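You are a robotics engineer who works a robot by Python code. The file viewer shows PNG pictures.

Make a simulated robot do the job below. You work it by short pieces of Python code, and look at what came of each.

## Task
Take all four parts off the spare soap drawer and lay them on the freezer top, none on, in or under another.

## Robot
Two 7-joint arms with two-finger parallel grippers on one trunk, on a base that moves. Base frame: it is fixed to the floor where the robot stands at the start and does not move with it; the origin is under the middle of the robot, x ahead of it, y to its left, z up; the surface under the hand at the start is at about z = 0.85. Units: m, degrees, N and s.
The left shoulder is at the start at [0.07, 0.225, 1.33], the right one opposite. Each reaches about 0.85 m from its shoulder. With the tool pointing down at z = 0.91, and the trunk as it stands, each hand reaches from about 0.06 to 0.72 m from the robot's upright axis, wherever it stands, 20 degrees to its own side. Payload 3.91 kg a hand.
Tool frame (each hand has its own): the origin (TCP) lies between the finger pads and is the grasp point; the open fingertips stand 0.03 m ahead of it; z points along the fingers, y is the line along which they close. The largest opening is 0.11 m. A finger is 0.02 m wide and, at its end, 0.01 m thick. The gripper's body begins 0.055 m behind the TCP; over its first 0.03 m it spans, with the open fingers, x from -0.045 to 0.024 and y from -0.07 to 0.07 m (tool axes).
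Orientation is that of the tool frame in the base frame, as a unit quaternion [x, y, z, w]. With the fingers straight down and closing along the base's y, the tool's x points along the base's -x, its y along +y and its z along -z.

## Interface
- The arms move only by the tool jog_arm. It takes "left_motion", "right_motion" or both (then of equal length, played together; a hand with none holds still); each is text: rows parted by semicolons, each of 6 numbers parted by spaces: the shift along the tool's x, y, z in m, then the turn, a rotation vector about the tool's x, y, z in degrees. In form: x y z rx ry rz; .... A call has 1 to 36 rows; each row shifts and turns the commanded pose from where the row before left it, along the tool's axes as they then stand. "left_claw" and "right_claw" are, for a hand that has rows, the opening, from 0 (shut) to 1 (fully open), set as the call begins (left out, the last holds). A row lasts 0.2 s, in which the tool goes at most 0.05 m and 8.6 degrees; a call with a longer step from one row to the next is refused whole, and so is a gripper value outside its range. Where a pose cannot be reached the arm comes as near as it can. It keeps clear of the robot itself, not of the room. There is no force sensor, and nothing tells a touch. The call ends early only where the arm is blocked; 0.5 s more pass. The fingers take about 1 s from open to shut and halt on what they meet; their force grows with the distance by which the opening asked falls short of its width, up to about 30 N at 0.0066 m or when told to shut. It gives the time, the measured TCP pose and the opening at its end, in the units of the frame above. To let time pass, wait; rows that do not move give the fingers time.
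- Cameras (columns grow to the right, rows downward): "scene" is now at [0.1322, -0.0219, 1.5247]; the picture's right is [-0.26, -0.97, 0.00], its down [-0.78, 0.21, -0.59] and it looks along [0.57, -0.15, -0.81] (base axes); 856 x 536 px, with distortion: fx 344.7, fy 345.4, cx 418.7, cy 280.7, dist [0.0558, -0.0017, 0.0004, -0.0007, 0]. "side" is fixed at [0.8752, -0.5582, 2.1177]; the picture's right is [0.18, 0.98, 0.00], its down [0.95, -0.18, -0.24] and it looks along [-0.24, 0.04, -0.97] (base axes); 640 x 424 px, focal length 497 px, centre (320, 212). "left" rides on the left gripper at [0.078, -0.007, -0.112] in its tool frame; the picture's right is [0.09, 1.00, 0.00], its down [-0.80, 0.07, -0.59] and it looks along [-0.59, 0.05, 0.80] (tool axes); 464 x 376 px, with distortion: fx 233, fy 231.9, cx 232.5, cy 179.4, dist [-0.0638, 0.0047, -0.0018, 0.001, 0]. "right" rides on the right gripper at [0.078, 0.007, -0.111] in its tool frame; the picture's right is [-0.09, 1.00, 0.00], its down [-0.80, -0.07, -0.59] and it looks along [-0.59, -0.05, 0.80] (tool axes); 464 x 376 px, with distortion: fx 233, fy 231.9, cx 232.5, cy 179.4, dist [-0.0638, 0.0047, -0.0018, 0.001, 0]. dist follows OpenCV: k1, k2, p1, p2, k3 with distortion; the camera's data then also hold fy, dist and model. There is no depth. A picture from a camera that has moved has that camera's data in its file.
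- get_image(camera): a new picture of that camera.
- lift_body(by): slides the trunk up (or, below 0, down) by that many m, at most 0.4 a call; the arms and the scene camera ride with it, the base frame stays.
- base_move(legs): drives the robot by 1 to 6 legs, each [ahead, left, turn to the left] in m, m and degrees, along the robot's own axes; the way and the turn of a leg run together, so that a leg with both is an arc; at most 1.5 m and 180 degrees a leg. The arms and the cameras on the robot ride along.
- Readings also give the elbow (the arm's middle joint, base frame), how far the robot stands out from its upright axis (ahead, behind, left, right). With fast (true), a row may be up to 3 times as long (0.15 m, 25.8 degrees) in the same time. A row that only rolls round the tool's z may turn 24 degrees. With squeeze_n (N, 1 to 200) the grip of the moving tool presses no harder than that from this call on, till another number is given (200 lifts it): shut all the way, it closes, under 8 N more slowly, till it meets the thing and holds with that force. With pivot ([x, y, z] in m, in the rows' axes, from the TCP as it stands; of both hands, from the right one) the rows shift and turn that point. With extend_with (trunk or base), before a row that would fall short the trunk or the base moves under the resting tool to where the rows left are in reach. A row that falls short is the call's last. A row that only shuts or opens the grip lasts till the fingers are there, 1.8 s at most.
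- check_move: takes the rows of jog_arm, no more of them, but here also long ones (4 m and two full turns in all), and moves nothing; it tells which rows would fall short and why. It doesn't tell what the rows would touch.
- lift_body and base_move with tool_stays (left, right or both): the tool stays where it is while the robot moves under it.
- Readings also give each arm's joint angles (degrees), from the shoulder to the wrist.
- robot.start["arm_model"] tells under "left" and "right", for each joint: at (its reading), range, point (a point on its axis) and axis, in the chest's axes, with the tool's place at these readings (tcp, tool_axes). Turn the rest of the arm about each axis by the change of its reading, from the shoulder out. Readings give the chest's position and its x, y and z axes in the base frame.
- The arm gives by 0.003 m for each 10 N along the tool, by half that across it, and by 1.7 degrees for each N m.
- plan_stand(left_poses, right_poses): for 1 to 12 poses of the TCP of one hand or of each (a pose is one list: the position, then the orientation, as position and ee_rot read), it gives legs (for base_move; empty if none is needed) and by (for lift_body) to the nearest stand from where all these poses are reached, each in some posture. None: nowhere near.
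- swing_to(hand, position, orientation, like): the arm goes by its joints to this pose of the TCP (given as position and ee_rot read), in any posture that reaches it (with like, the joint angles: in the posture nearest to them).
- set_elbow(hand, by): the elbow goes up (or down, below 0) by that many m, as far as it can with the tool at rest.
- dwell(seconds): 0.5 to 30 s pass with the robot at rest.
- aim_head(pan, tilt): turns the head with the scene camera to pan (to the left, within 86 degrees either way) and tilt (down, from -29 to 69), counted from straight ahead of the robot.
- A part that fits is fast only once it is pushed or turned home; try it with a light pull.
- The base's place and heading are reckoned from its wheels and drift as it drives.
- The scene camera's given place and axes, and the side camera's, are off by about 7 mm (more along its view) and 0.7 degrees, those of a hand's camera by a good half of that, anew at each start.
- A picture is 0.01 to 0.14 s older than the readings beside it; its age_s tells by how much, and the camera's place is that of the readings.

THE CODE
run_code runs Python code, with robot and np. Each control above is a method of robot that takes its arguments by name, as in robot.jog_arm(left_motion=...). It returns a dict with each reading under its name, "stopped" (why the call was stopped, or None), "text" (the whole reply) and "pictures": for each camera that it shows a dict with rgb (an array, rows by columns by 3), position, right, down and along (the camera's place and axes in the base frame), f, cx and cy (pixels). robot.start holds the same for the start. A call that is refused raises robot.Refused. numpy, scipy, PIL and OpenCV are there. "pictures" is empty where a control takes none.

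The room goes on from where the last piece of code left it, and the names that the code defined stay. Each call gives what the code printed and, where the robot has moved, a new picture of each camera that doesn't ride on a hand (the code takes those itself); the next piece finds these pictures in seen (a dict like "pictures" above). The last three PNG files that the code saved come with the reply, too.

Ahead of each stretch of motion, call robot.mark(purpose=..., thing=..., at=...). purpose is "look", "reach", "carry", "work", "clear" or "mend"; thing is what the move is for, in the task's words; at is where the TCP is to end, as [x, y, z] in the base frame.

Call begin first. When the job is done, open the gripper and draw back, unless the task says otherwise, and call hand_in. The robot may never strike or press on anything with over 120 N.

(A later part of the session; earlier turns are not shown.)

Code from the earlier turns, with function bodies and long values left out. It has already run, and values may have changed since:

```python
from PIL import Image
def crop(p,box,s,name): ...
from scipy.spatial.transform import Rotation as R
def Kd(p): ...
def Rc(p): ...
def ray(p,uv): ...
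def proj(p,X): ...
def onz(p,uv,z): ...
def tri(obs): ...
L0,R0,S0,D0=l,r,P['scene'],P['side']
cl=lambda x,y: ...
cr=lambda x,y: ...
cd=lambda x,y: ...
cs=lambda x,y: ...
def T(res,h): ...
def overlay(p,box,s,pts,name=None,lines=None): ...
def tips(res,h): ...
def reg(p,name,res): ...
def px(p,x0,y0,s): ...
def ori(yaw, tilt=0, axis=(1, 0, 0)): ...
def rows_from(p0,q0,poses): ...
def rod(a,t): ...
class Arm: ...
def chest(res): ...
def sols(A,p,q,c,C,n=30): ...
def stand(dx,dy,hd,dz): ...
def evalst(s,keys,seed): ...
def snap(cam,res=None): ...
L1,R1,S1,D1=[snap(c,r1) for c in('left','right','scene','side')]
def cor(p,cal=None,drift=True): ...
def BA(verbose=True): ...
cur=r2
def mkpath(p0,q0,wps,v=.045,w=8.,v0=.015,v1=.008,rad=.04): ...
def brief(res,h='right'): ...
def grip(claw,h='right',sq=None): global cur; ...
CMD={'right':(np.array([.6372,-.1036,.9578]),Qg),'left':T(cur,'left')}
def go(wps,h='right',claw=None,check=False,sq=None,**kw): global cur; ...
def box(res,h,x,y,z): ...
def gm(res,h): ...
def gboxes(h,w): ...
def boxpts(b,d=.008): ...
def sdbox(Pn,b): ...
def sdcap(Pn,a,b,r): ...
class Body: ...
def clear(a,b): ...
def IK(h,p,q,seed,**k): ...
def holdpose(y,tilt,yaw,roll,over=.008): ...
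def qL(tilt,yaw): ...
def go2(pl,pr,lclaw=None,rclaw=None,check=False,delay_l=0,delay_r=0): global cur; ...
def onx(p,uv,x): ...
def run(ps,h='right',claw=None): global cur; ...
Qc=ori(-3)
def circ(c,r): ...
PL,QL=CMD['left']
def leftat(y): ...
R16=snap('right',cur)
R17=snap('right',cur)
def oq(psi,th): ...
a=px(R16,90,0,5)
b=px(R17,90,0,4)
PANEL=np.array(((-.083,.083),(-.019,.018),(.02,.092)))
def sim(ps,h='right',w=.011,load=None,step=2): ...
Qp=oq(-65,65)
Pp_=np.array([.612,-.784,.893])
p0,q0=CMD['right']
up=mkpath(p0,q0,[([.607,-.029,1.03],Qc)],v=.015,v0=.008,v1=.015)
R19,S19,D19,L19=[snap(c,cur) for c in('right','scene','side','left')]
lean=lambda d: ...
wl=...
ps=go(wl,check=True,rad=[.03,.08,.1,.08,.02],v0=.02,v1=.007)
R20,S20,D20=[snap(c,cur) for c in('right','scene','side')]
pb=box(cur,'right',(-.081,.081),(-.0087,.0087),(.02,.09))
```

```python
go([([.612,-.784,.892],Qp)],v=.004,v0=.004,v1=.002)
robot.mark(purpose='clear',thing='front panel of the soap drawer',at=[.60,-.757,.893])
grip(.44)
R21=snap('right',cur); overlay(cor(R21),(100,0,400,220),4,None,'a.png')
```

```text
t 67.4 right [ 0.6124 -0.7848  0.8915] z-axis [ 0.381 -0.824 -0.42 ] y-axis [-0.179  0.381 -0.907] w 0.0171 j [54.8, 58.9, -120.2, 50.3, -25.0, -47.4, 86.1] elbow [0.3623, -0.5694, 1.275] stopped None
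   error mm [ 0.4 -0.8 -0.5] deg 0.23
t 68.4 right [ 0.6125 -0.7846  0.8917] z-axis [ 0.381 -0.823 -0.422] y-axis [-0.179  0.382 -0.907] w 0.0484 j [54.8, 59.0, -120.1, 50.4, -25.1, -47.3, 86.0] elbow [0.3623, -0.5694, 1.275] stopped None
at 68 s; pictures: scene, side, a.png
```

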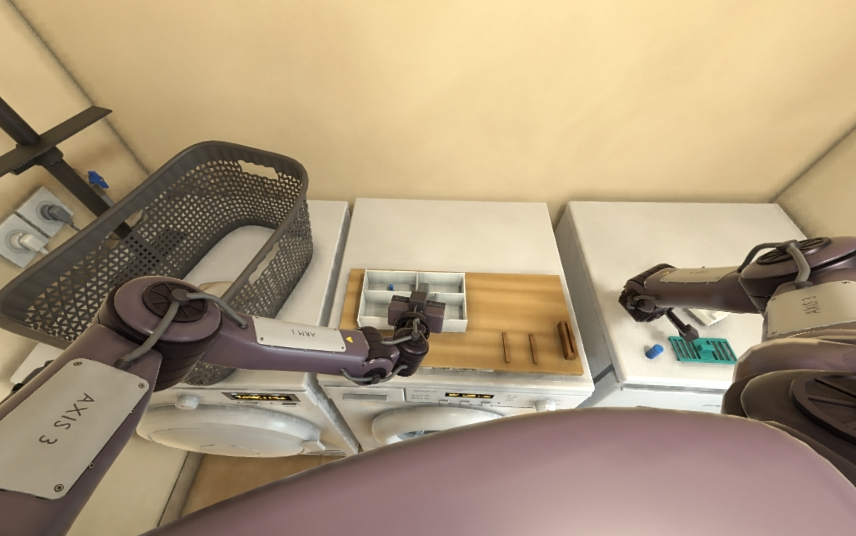

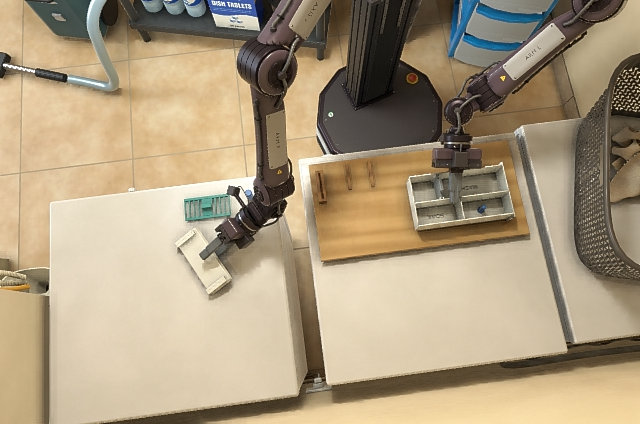

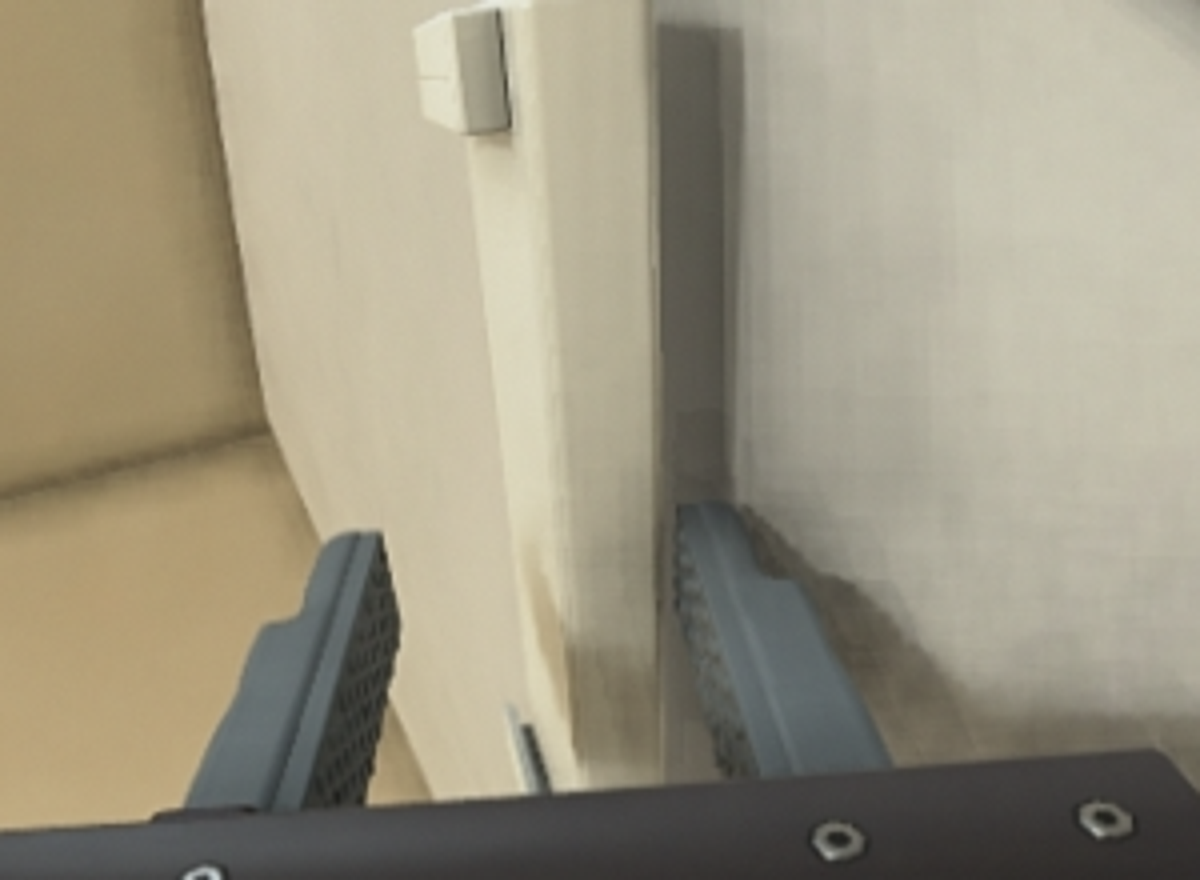

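```python
d=Qp.apply([0,0,1]); p0=CMD['right'][0]
wb=[(p0-d*.035,Qp)]
pb_=mkpath(*CMD['right'],wb,v=.02,v0=.01,v1=.02)
wd=[(p0-d*.05+[0,0,.05],oq(-66,58)),([.61,-.55,1.0],oq(-78,30)),([.60,-.30,1.02],oq(-92,4)),([.569,-.2055,1.01],Qc),([.569,-.2055,.985],Qc)]
pr=mkpath(*pb_[-1],wd,rad=[.03,.1,.06,.02],v0=.025)
PL2=np.array([.594,-.108,.939])
pl_=mkpath(*CMD['left'],[([.5905,-.1758,.958],QL),([.594,-.108,.958],QL),(PL2,QL)],v=.02,v0=.01,v1=.003,rad=.008)
print(len(pb_),len(pr),len(pl_))
print(robot.check_move(right_motion=rows_from(*CMD['right'],pb_+pr+[(np.array([.569,-.2055,.95]),Qc)]))['text'],'|',robot.check_move(left_motion=rows_from(*CMD['left'],pl_))['text'])
qq,e,m,_=IK('left',leftat(-.108),QL,cur['left_joint angles'],it=14,cen=.1); Lb=Body('left',leftat(-.108),QL,0,qq)
qj=np.array(cur['right_joint angles'])
for i,(p,q) in enumerate(pb_+pr+[(np.array([.569,-.2055,.95]),Qc)]):
    qj,e,m,_=IK('right',p,q,qj,it=14,cen=.1); b=Body('right',p,q,.03,qj); print(i,p.round(3),qj.round(0),round(e,3),int(1000*clear(b,Lb)),b.pts[:,2].min().round(3),'cap',int(1000*b.sd(np.array([[.48,-.685,.885]]))[0]))
```

```text
3 17 9
every row is in reach | every row is in reach
0 [ 0.609 -0.778  0.895] [  52.   60. -115.   52.  -23.  -49.   82.] 0.0 349 0.86 cap 46
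1 [ 0.604 -0.767  0.9  ] [  51.   63. -110.   57.  -23.  -53.   79.] 0.0 349 0.865 cap 46
2 [ 0.599 -0.755  0.907] [  50.   66. -107.   62.  -23.  -57.   76.] 0.0 349 0.871 cap 47
3 [ 0.596 -0.75   0.93 ] [  51.   71. -102.   69.  -26.  -57.   74.] 0.0 349 0.894 cap 65
4 [ 0.594 -0.729  0.963] [ 52.  77. -93.  78. -38. -56.  77.] 0.0 349 0.926 cap 90
5 [ 0.598 -0.688  0.974] [ 52.  76. -85.  81. -53. -54.  86.] 0.0 349 0.935 cap 119
6 [ 0.601 -0.646  0.982] [ 52.  73. -79.  82. -66. -51.  94.] 0.0 339 0.943 cap 131
7 [ 0.605 -0.604  0.989] [ 54.  69. -75.  82. -76. -47. 102.] 0.0 319 0.95 cap 154
8 [ 0.607 -0.561  0.996] [ 58.  65. -75.  82. -83. -42. 109.] 0.0 301 0.957 cap 180
9 [ 0.607 -0.519  1.001] [ 66.  62. -82.  82. -84. -34. 117.] 0.013 284 0.963 cap 205
10 [ 0.607 -0.476  1.006] [ 73.  59. -91.  83. -84. -26. 124.] 0.012 254 0.968 cap 235
11 [ 0.605 -0.433  1.009] [ 79.  56. -96.  85. -84. -19. 130.] 0.004 221 0.973 cap 269
12 [ 0.604 -0.39   1.013] [ 81.  52. -99.  85. -83. -14. 136.] 0.0 186 0.978 cap 305
13 [ 0.602 -0.347  1.016] [  83.   49. -100.   86.  -81.  -10.  142.] 0.0 154 0.982 cap 344
14 [ 0.597 -0.305  1.018] [  84.   45. -100.   86.  -79.   -7.  147.] 0.0 125 0.985 cap 383
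15 [ 0.588 -0.263  1.016] [  83.   42. -100.   87.  -78.   -5.  152.] 0.0 89 0.985 cap 420
16 [ 0.576 -0.227  1.012] [  83.   38. -100.   88.  -76.   -6.  157.] 0.0 53 0.982 cap 449
17 [ 0.57  -0.208  1.005] [ 82.  36. -99.  87. -75.  -6. 159.] 0.0 33 0.975 cap 450
18 [ 0.569 -0.206  0.993] [ 80.  35. -99.  86. -74.  -7. 158.] 0.0 27 0.963 cap 445
19 [ 0.569 -0.206  0.985] [ 79.  35. -99.  85. -74.  -8. 157.] 0.0 26 0.955 cap 440
20 [ 0.569 -0.206  0.95 ] [ 74.  33. -98.  81. -71. -10. 154.] 0.0 20 0.92 cap 425
at 68 s; pictures: scene, side
```

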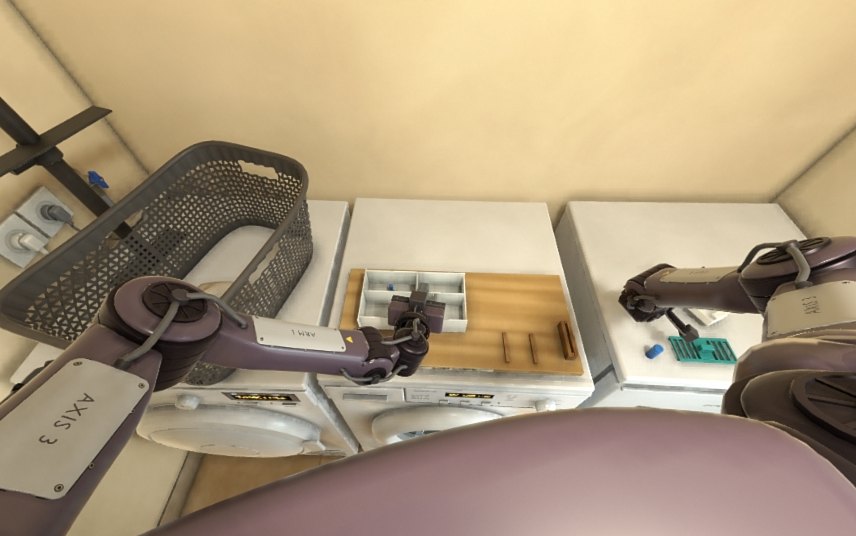

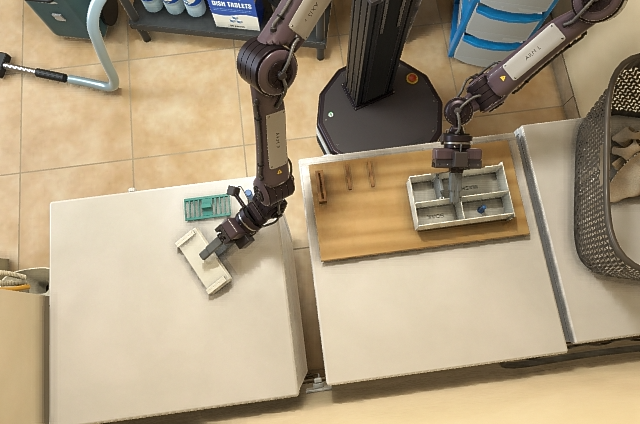

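```python
wd=[(p0-d*.05+[0,0,.05],oq(-64,58)),([.635,-.55,.985],oq(-58,34)),([.61,-.32,1.005],oq(-80,8)),([.569,-.2055,1.005],Qc),([.569,-.2055,.985],Qc)]
pr=mkpath(*pb_[-1],wd,rad=[.03,.1,.06,.01],v0=.025)
print(robot.check_move(right_motion=rows_from(*CMD['right'],pb_+pr+[(np.array([.569,-.2055,.95]),Qc)]))['text'])
robot.mark(purpose='clear',thing='front panel of the soap drawer',at=pb_[-1][0].round(3).tolist())
run(pb_)
R22=snap('right',cur); overlay(cor(R22),(100,0,400,220),4,None,'a.png')
```

```text
every row is in reach
t 69.6 right [ 0.6    -0.7548  0.9085] z-axis [ 0.381 -0.823 -0.422] y-axis [-0.179  0.382 -0.907] w 0.0484 j [61.6, 64.0, -122.7, 63.4, -30.1, -54.4, 88.8] elbow [0.3579, -0.5869, 1.297] stopped None
   error mm [1.4 0.5 1.7] deg 0.17
at 70 s; pictures: scene, side, a.png
```

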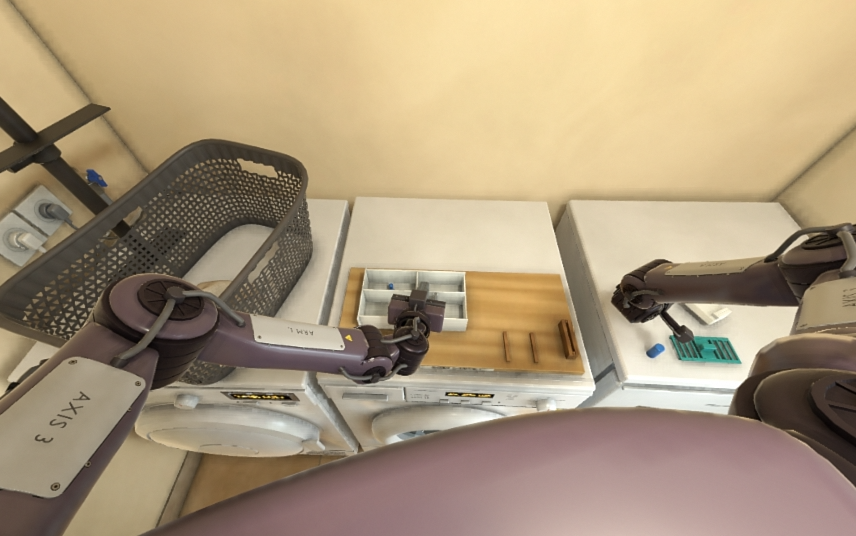

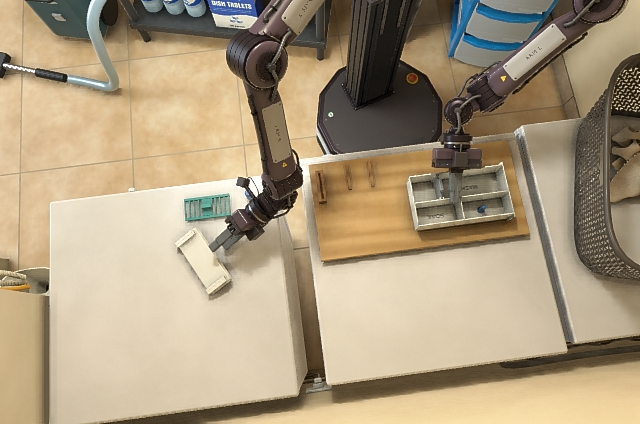

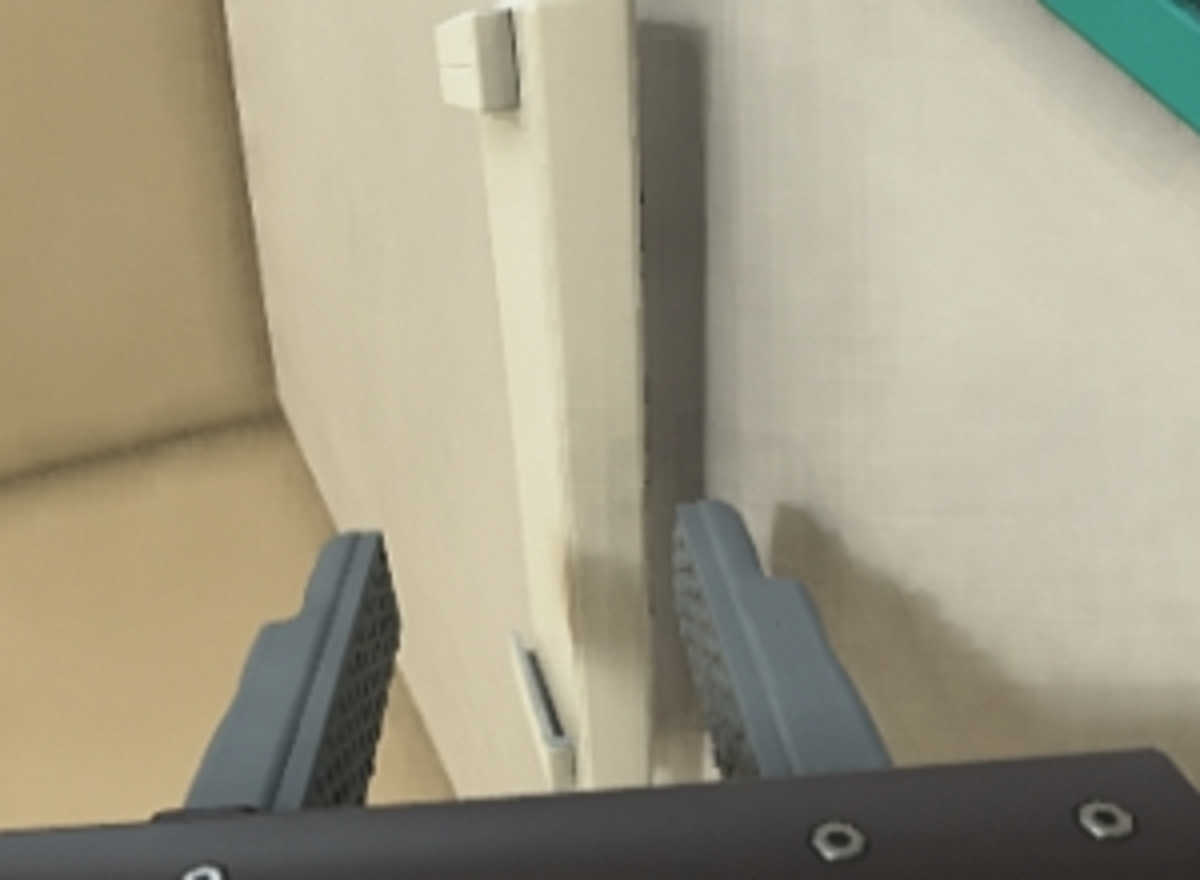

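```python
robot.mark(purpose='reach',thing='grey divider of the soap drawer',at=[.569,-.2055,.952])
go2(pl_,pr,rclaw=.27)
R23,L23=snap('right',cur),snap('left',cur)
tb=[[[.554,-.2005,.9405],[.585,-.202,.9405],[.5846,-.209,.9405],[.5536,-.2075,.9405],[.554,-.2005,.9405]]]
overlay(cor(R23),(90,0,380,220),5,None,'a.png',lines=tb+tips(cur,'right'))
overlay(cor(L23),(0,60,300,260),5,None,'b.png',lines=tb+tips(cur,'right'))
```

```text
t 74.2 left [ 0.5923 -0.109   0.9437] z-axis [ 0.904 -0.189 -0.384] y-axis [ 0.203  0.979 -0.003] w 0.0001 j [63.7, 10.8, -126.9, 78.5, 31.5, -45.7, 87.1] elbow [0.2996, 0.1738, 1.2388] stopped None
   error mm [-1.7 -1.   4.7] deg 0.53
t 74.2 right [ 0.5699 -0.2047  0.9846] z-axis [-0.002  0.002 -1.   ] y-axis [0.052 0.999 0.002] w 0.0302 j [83.1, 35.3, -104.2, 87.7, -71.4, -5.0, 159.8] elbow [0.4563, -0.4541, 1.3424] stopped None
   error mm [ 0.9  0.8 -0.4] deg 0.16
at 74 s; pictures: scene, side, a.png, b.png
```

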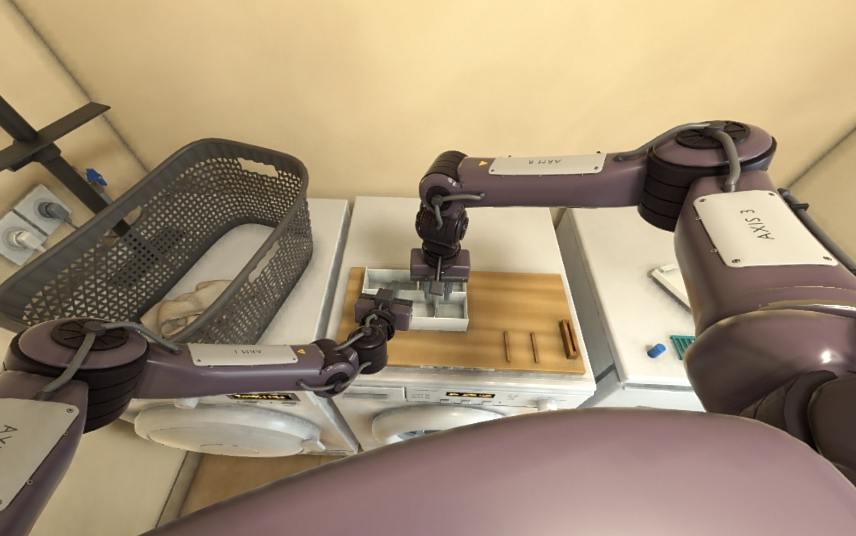

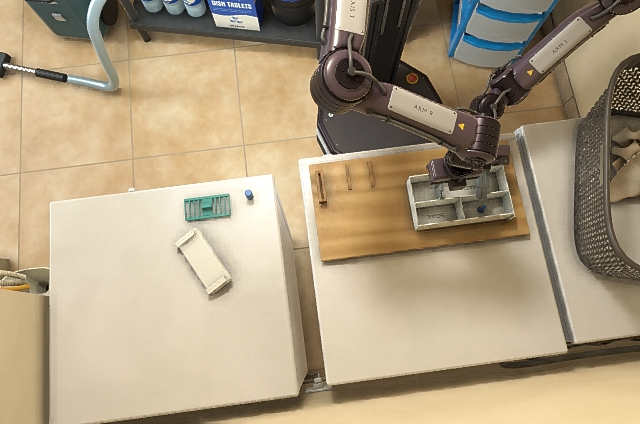

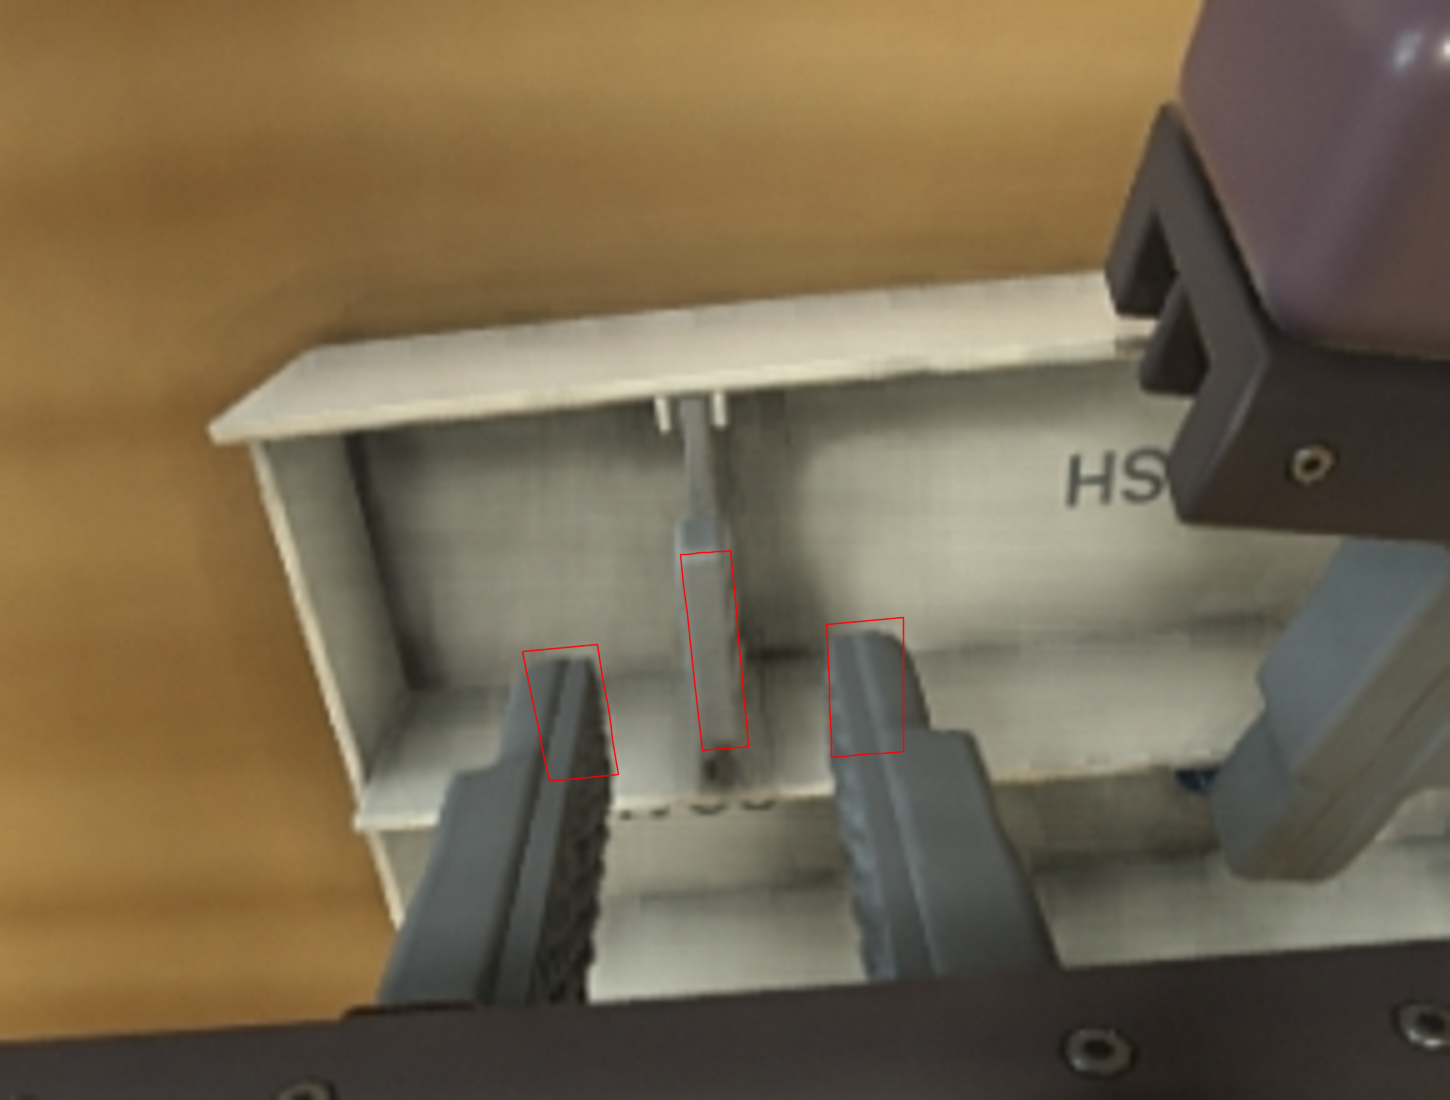

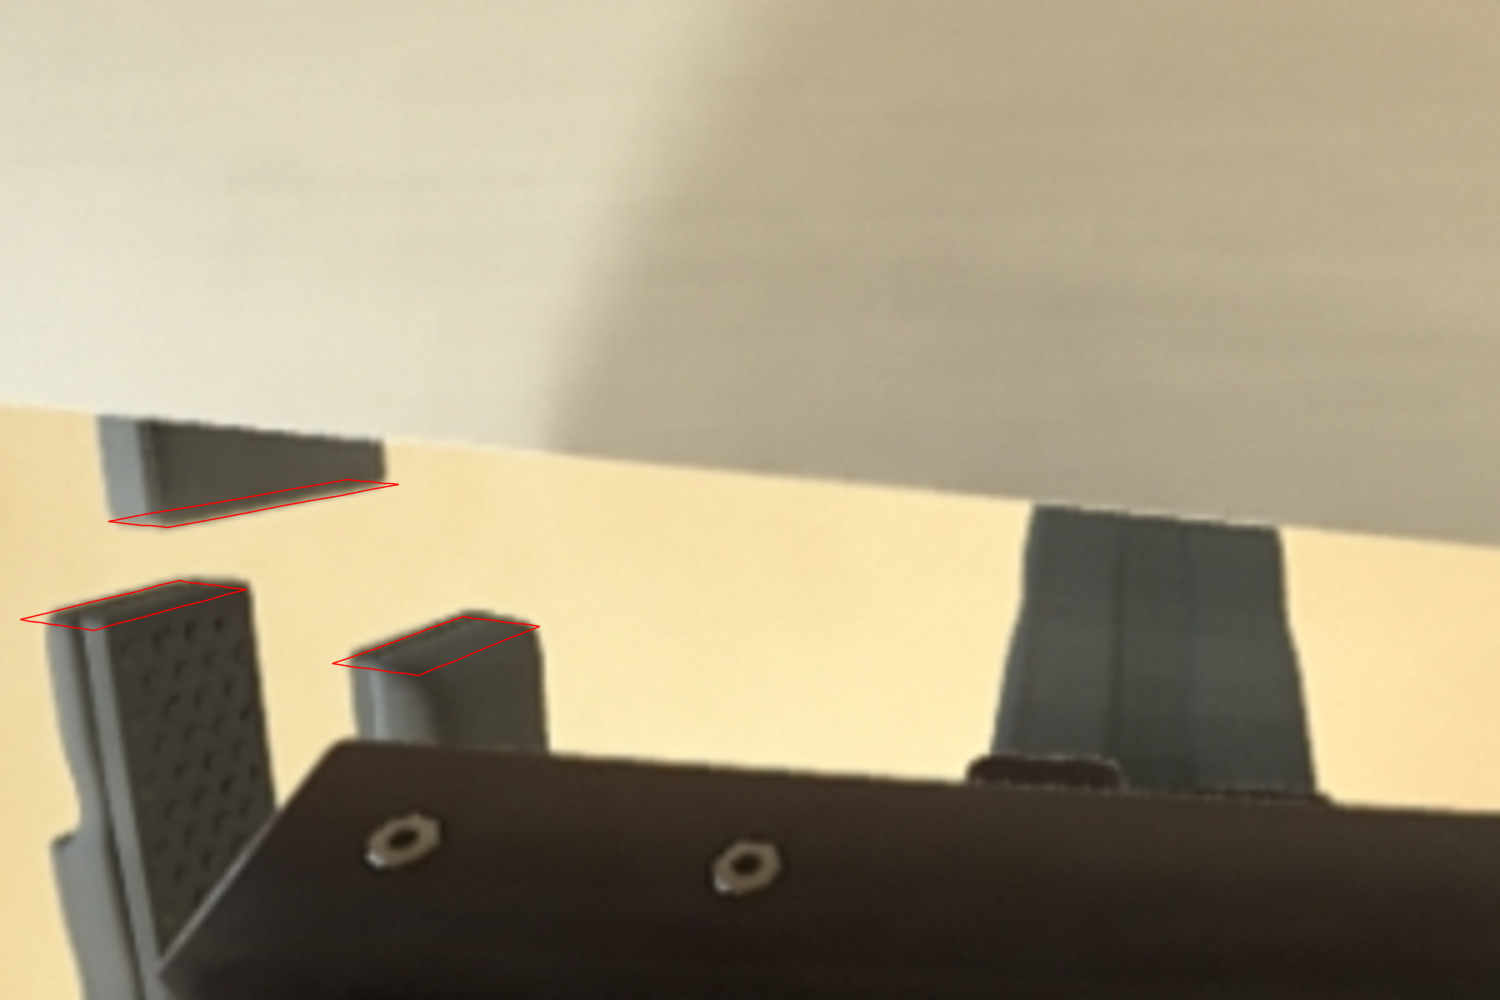

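```python
go([([.5688,-.2055,.957],Qc)],v=.012,v0=.01,v1=.005)
grip(0)
robot.mark(purpose='work',thing='grey divider of the soap drawer',at=[.569,-.2055,.978])
go([([.5688,-.2055,.978],Qc)],v=.005,v0=.003,v1=.005); brief(cur,'left')
R24,L24=snap('right',cur),snap('left',cur)
overlay(cor(R24),(90,0,380,220),4,None,'a.png',lines=tb)
overlay(cor(L24),(0,60,300,260),4,None,'b.png',lines=tb+tips(cur,'right'))
```

```text
t 75.5 right [ 0.5689 -0.2046  0.956 ] z-axis [-0.004  0.002 -1.   ] y-axis [0.052 0.999 0.002] w 0.0302 j [79.6, 33.7, -105.8, 84.2, -67.6, -6.4, 157.9] elbow [0.453, -0.443, 1.3308] stopped None
   error mm [ 0.1  0.9 -1. ] deg 0.26
t 76.2 right [ 0.5693 -0.2053  0.9569] z-axis [-0.004  0.002 -1.   ] y-axis [0.052 0.999 0.002] w 0.0071 j [79.7, 33.8, -105.7, 84.3, -67.7, -6.4, 157.9] elbow [0.4542, -0.4454, 1.3313] stopped None
t 77.5 right [ 0.57   -0.2054  0.9765] z-axis [-0.004  0.002 -1.   ] y-axis [0.052 0.999 0.002] w 0.0071 j [81.5, 34.9, -104.3, 86.6, -70.3, -5.8, 159.0] elbow [0.4538, -0.4489, 1.3385] stopped None
   error mm [ 1.2  0.1 -1.5] deg 0.26
t 77.5 left [ 0.5924 -0.1091  0.9437] z-axis [ 0.905 -0.187 -0.382] y-axis [ 0.202  0.979 -0.001] w 0.0001 j [63.0, 10.2, -127.2, 77.3, 31.8, -45.3, 87.3] elbow [0.2999, 0.1731, 1.2392] stopped None
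at 78 s; pictures: scene, side, a.png, b.png
```

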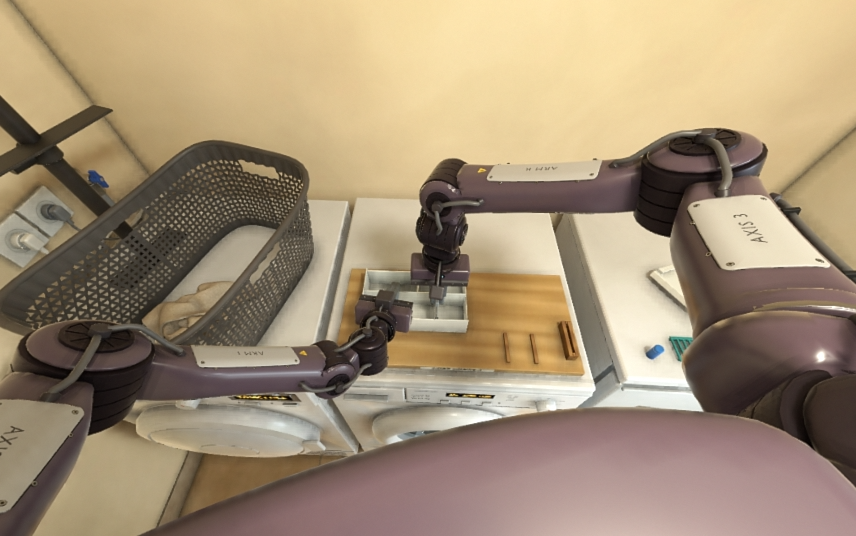

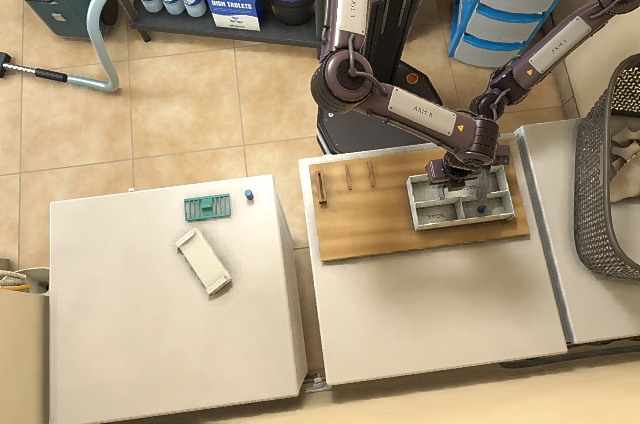

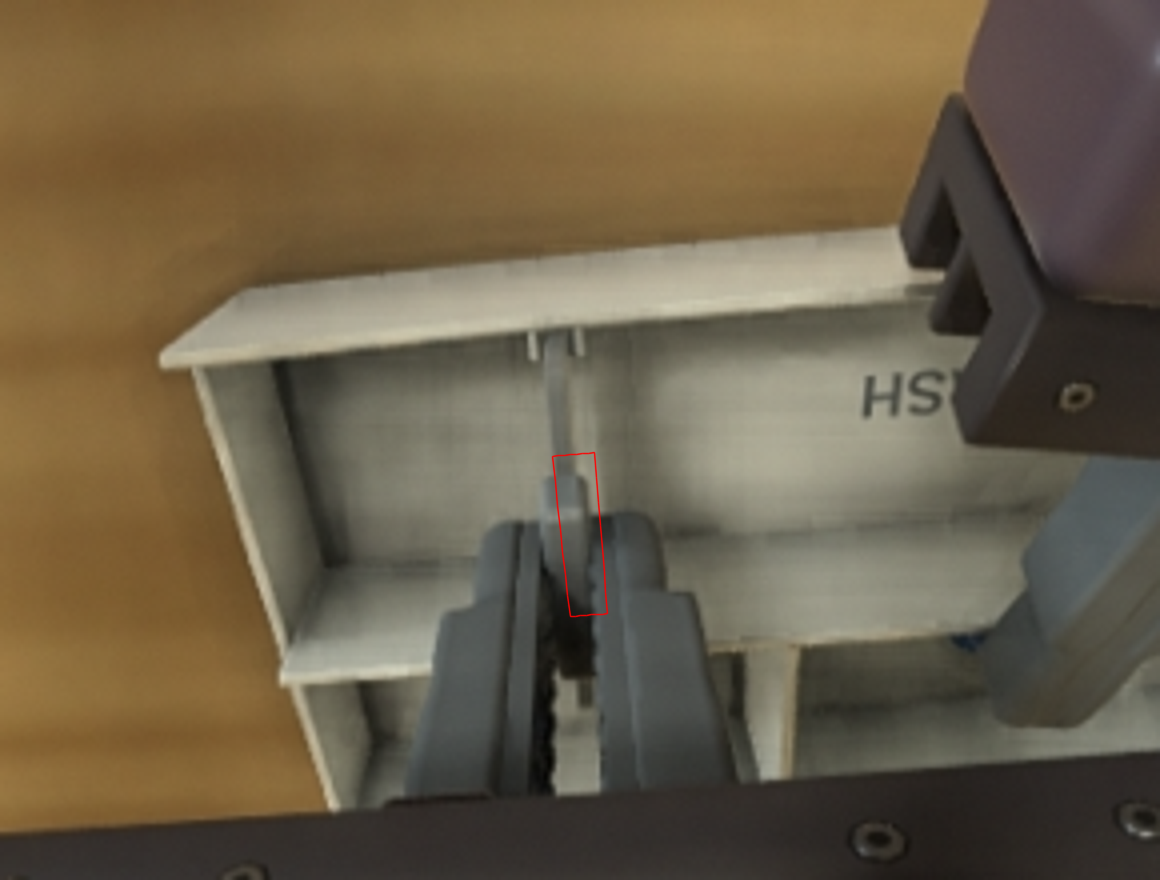

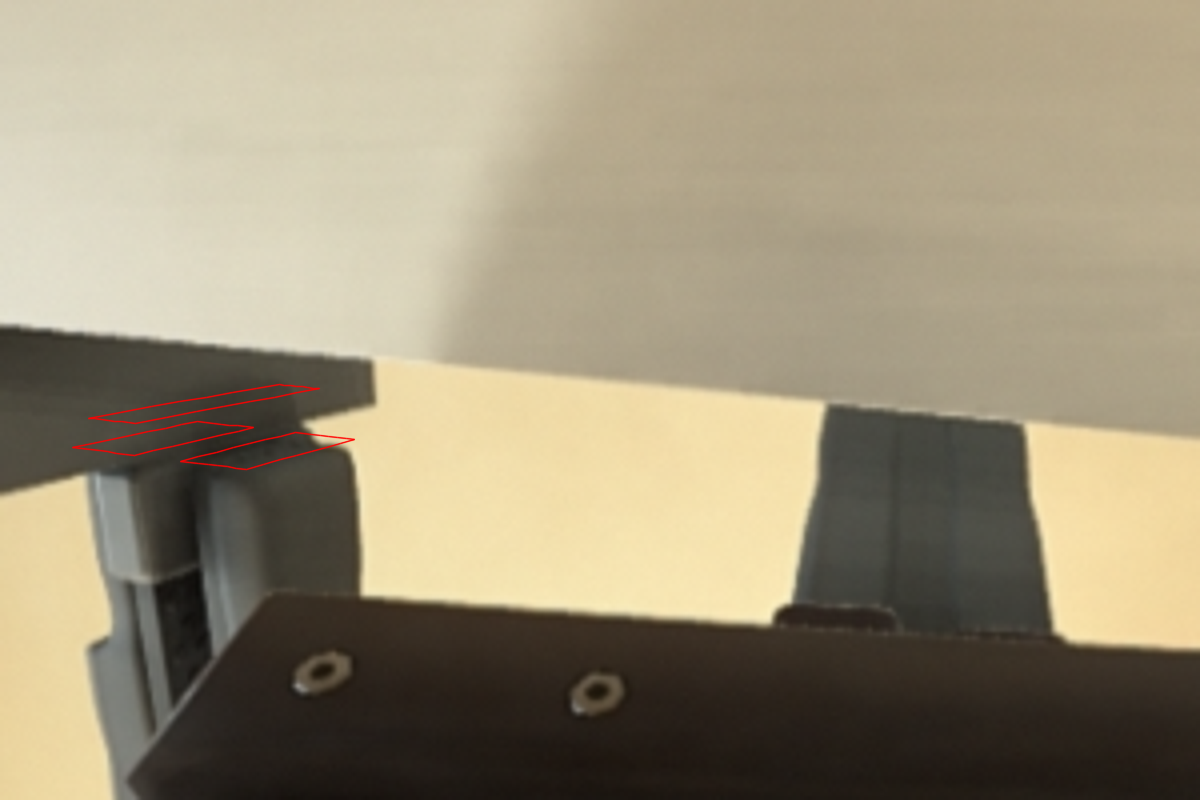

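```python
Qd=oq(-50,63); Pd=np.array([.5756,-.672,.8866])
up=mkpath(*CMD['right'],[([.5688,-.2055,1.025],Qc)],v=.014,v0=.008,v1=.014)
wv=[([.585,-.235,1.05],oq(-86,4)),([.64,-.40,1.03],oq(-52,28)),([.605,-.62,.97],oq(-48,54)),(Pd+[0,0,.05],Qd),(Pd+[0,0,.004],Qd)]
pr=up+mkpath(*up[-1],wv,rad=[.02,.08,.05,.02],v0=.018,v1=.004)
pl_=mkpath(*CMD['left'],[([.592,-.108,.975],QL),([.50,-.03,1.06],qL(60,-10))],v=.035,v0=.008,v1=.01,rad=.02)
DIV=np.array(((-.034,.034),(-.004,.004),(.016,.086)))
print(len(up),len(pr),len(pl_)); go2(pl_,pr+[(Pd,Qd)],check=True,delay_l=len(up)+2)
sim(pr,w=.007,load=DIV,step=1)
a=px(D20,0,0,1); Dn=cor(snap('side',cur)); print([onz(Dn,u,.875).round(3) for u in[(195,228),(232,280),(210,295),(175,244)]])
```

```text
4 22 9
23 every row is in reach
0 [ 0.569 -0.206  0.986] [  81.   35. -102.   86.  -72.   -6.  158.] 0.0 clear 35 low 0.956 elbow [ 0.45 -0.45  1.34] load clear 45 low 0.900
1 [ 0.569 -0.206  0.998] [  81.   36. -100.   87.  -74.   -6.  159.] 0.0 clear 36 low 0.968 elbow [ 0.45 -0.45  1.34] load clear 44 low 0.912
2 [ 0.569 -0.206  1.012] [ 82.  36. -99.  88. -76.  -6. 159.] 0.0 clear 41 low 0.982 elbow [ 0.45 -0.46  1.35] load clear 44 low 0.926
3 [ 0.569 -0.206  1.025] [ 84.  36. -99.  89. -77.  -4. 160.] 0.0 clear 42 low 0.995 elbow [ 0.45 -0.46  1.35] load clear 44 low 0.939
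4 [ 0.575 -0.217  1.035] [  87.   37. -101.   89.  -78.   -3.  157.] 0.0 clear 57 low 1.004 elbow [ 0.45 -0.46  1.37] load clear 58 low 0.949
5 [ 0.585 -0.237  1.047] [  90.   37. -105.   89.  -79.   -1.  152.] 0.0 clear 83 low 1.016 elbow [ 0.45 -0.46  1.38] load clear 84 low 0.960
6 [ 0.596 -0.267  1.046] [  93.   38. -109.   89.  -79.   -3.  145.] 0.0 clear 117 low 1.014 elbow [ 0.45 -0.47  1.39] load clear 123 low 0.960
7 [ 0.606 -0.298  1.042] [  95.   40. -113.   90.  -79.   -6.  138.] 0.0 clear 131 low 1.01 elbow [ 0.45 -0.48  1.4 ] load clear 160 low 0.957
8 [ 0.616 -0.329  1.039] [  96.   42. -116.   90.  -78.  -10.  130.] 0.0 clear 148 low 1.006 elbow [ 0.44 -0.49  1.4 ] load clear 194 low 0.954
9 [ 0.625 -0.363  1.034] [  96.   45. -118.   91.  -77.  -16.  123.] 0.0 clear 169 low 1.001 elbow [ 0.44 -0.5   1.4 ] load clear 227 low 0.952
10 [ 0.631 -0.404  1.026] [  95.   50. -119.   93.  -75.  -24.  115.] 0.0 clear 194 low 0.993 elbow [ 0.42 -0.52  1.39] load clear 263 low 0.948
11 [ 0.631 -0.447  1.017] [  92.   56. -119.   94.  -72.  -33.  108.] 0.0 clear 219 low 0.984 elbow [ 0.41 -0.55  1.38] load clear 300 low 0.943
12 [ 0.626 -0.489  1.006] [  87.   62. -117.   96.  -68.  -42.  101.] 0.0 clear 239 low 0.974 elbow [ 0.38 -0.57  1.37] load clear 337 low 0.936
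13 [ 0.619 -0.53   0.995] [  82.   68. -115.   97.  -60.  -50.   92.] 0.0 clear 256 low 0.963 elbow [ 0.36 -0.6   1.36] load clear 375 low 0.929
14 [ 0.613 -0.572  0.983] [  76.   74. -114.   97.  -46.  -56.   80.] 0.0 clear 279 low 0.953 elbow [ 0.33 -0.62  1.35] load clear 414 low 0.923
15 [ 0.604 -0.612  0.97 ] [  71.   78. -115.   96.  -28.  -59.   67.] 0.0 clear 305 low 0.941 elbow [ 0.31 -0.63  1.35] load clear 453 low 0.915
16 [ 0.589 -0.649  0.952] [  63.   79. -117.   93.   -9.  -62.   57.] 0.0 clear 327 low 0.925 elbow [ 0.3  -0.63  1.34] load clear 488 low 0.904
17 [ 0.577 -0.67   0.931] [  56.   77. -116.   88.    2.  -64.   53.] 0.0 clear 340 low 0.905 elbow [ 0.31 -0.63  1.33] load clear 511 low 0.888
18 [ 0.576 -0.672  0.912] [  50.   74. -112.   84.    5.  -63.   53.] 0.0 clear 340 low 0.887 elbow [ 0.31 -0.62  1.31] load clear 515 low 0.870
19 [ 0.576 -0.672  0.901] [  46.   72. -109.   82.    6.  -63.   52.] 0.0 clear 340 low 0.875 elbow [ 0.31 -0.62  1.3 ] load clear 517 low 0.858
20 [ 0.576 -0.672  0.894] [  42.   71. -106.   80.    8.  -62.   50.] 0.0 clear 340 low 0.869 elbow [ 0.31 -0.62  1.3 ] load clear 518 low 0.852
21 [ 0.576 -0.672  0.891] [  40.   71. -103.   79.    9.  -62.   49.] 0.0 clear 341 low 0.865 elbow [ 0.31 -0.61  1.29] load clear 518 low 0.848
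[array([ 0.546, -0.832,  0.875]), array([ 0.695, -0.759,  0.875]), array([ 0.722, -0.818,  0.875]), array([ 0.578, -0.888,  0.875])]
at 78 s; pictures: scene, side
```

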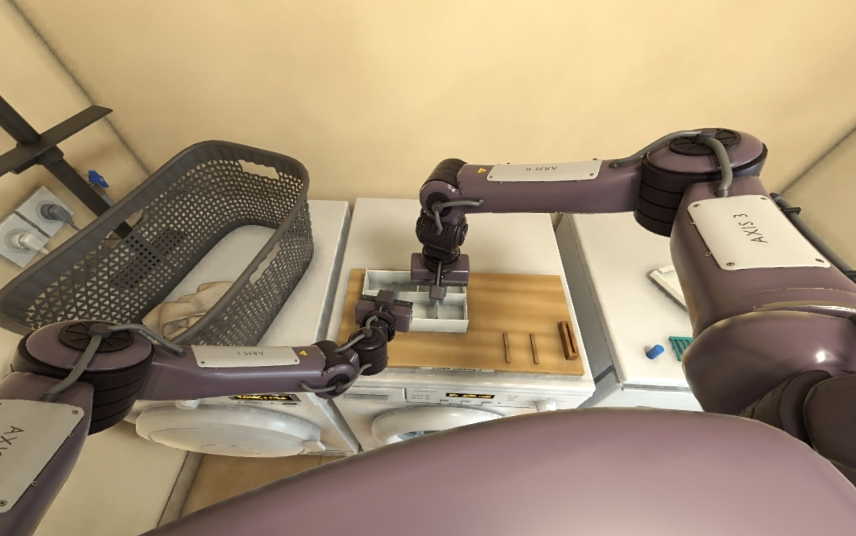

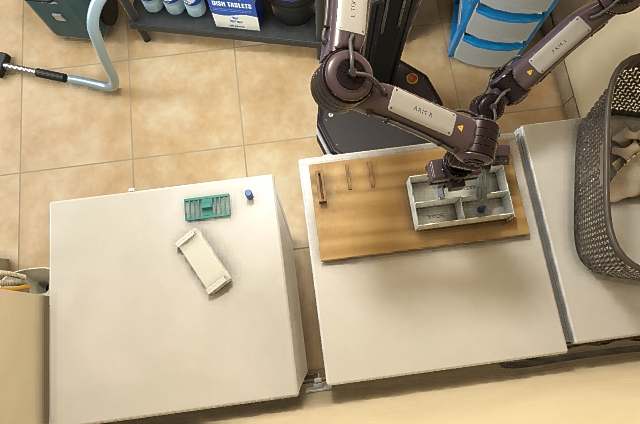

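```python
robot.mark(purpose='work',thing='grey divider of the soap drawer',at=[.569,-.2055,1.025])
run(up)
robot.mark(purpose='carry',thing='grey divider of the soap drawer',at=Pd.round(3).tolist())
go2(pl_,pr[len(up):],lclaw=1)
R25,S25,D25=[snap(c,cur) for c in('right','scene','side')]
pb=box(cur,'right',(-.033,.033),(-.002,.002),(.032,.085))
overlay(cor(R25),(60,0,464,240),3.5,None,'a.png',lines=pb)
Image.fromarray(np.hstack([overlay(cor(S25),(570,240,730,380),5,None,lines=pb),overlay(cor(D25),(170,150,330,290),5,None,lines=pb)])).save('b.png')
```

```text
t 78.7 right [ 0.5688 -0.2058  1.0245] z-axis [-0.004  0.002 -1.   ] y-axis [0.052 0.999 0.002] w 0.0071 j [85.5, 37.0, -101.1, 90.9, -76.1, -3.7, 161.3] elbow [0.4566, -0.4604, 1.3587] stopped None
   error mm [ 0.  -0.3 -0.5] deg 0.26
t 83.3 left [ 0.4971 -0.0314  1.0604] z-axis [ 0.851 -0.154 -0.502] y-axis [ 0.178  0.984 -0.001] w 0.1099 j [78.8, 38.8, -125.5, 120.7, 21.8, -56.2, 83.2] elbow [0.2417, 0.3028, 1.3217] stopped None
   error mm [-2.9 -1.4  0.4] deg 0.27
t 83.3 right [ 0.5769 -0.6717  0.8911] z-axis [ 0.573 -0.683 -0.452] y-axis [-0.294  0.344 -0.892] w 0.0071 j [57.1, 70.1, -123.7, 81.2, 0.1, -63.1, 62.1] elbow [0.3289, -0.607, 1.3078] stopped None
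   error mm [1.3 0.3 0.5] deg 0.25
at 83 s; pictures: scene, side, a.png, b.png
```

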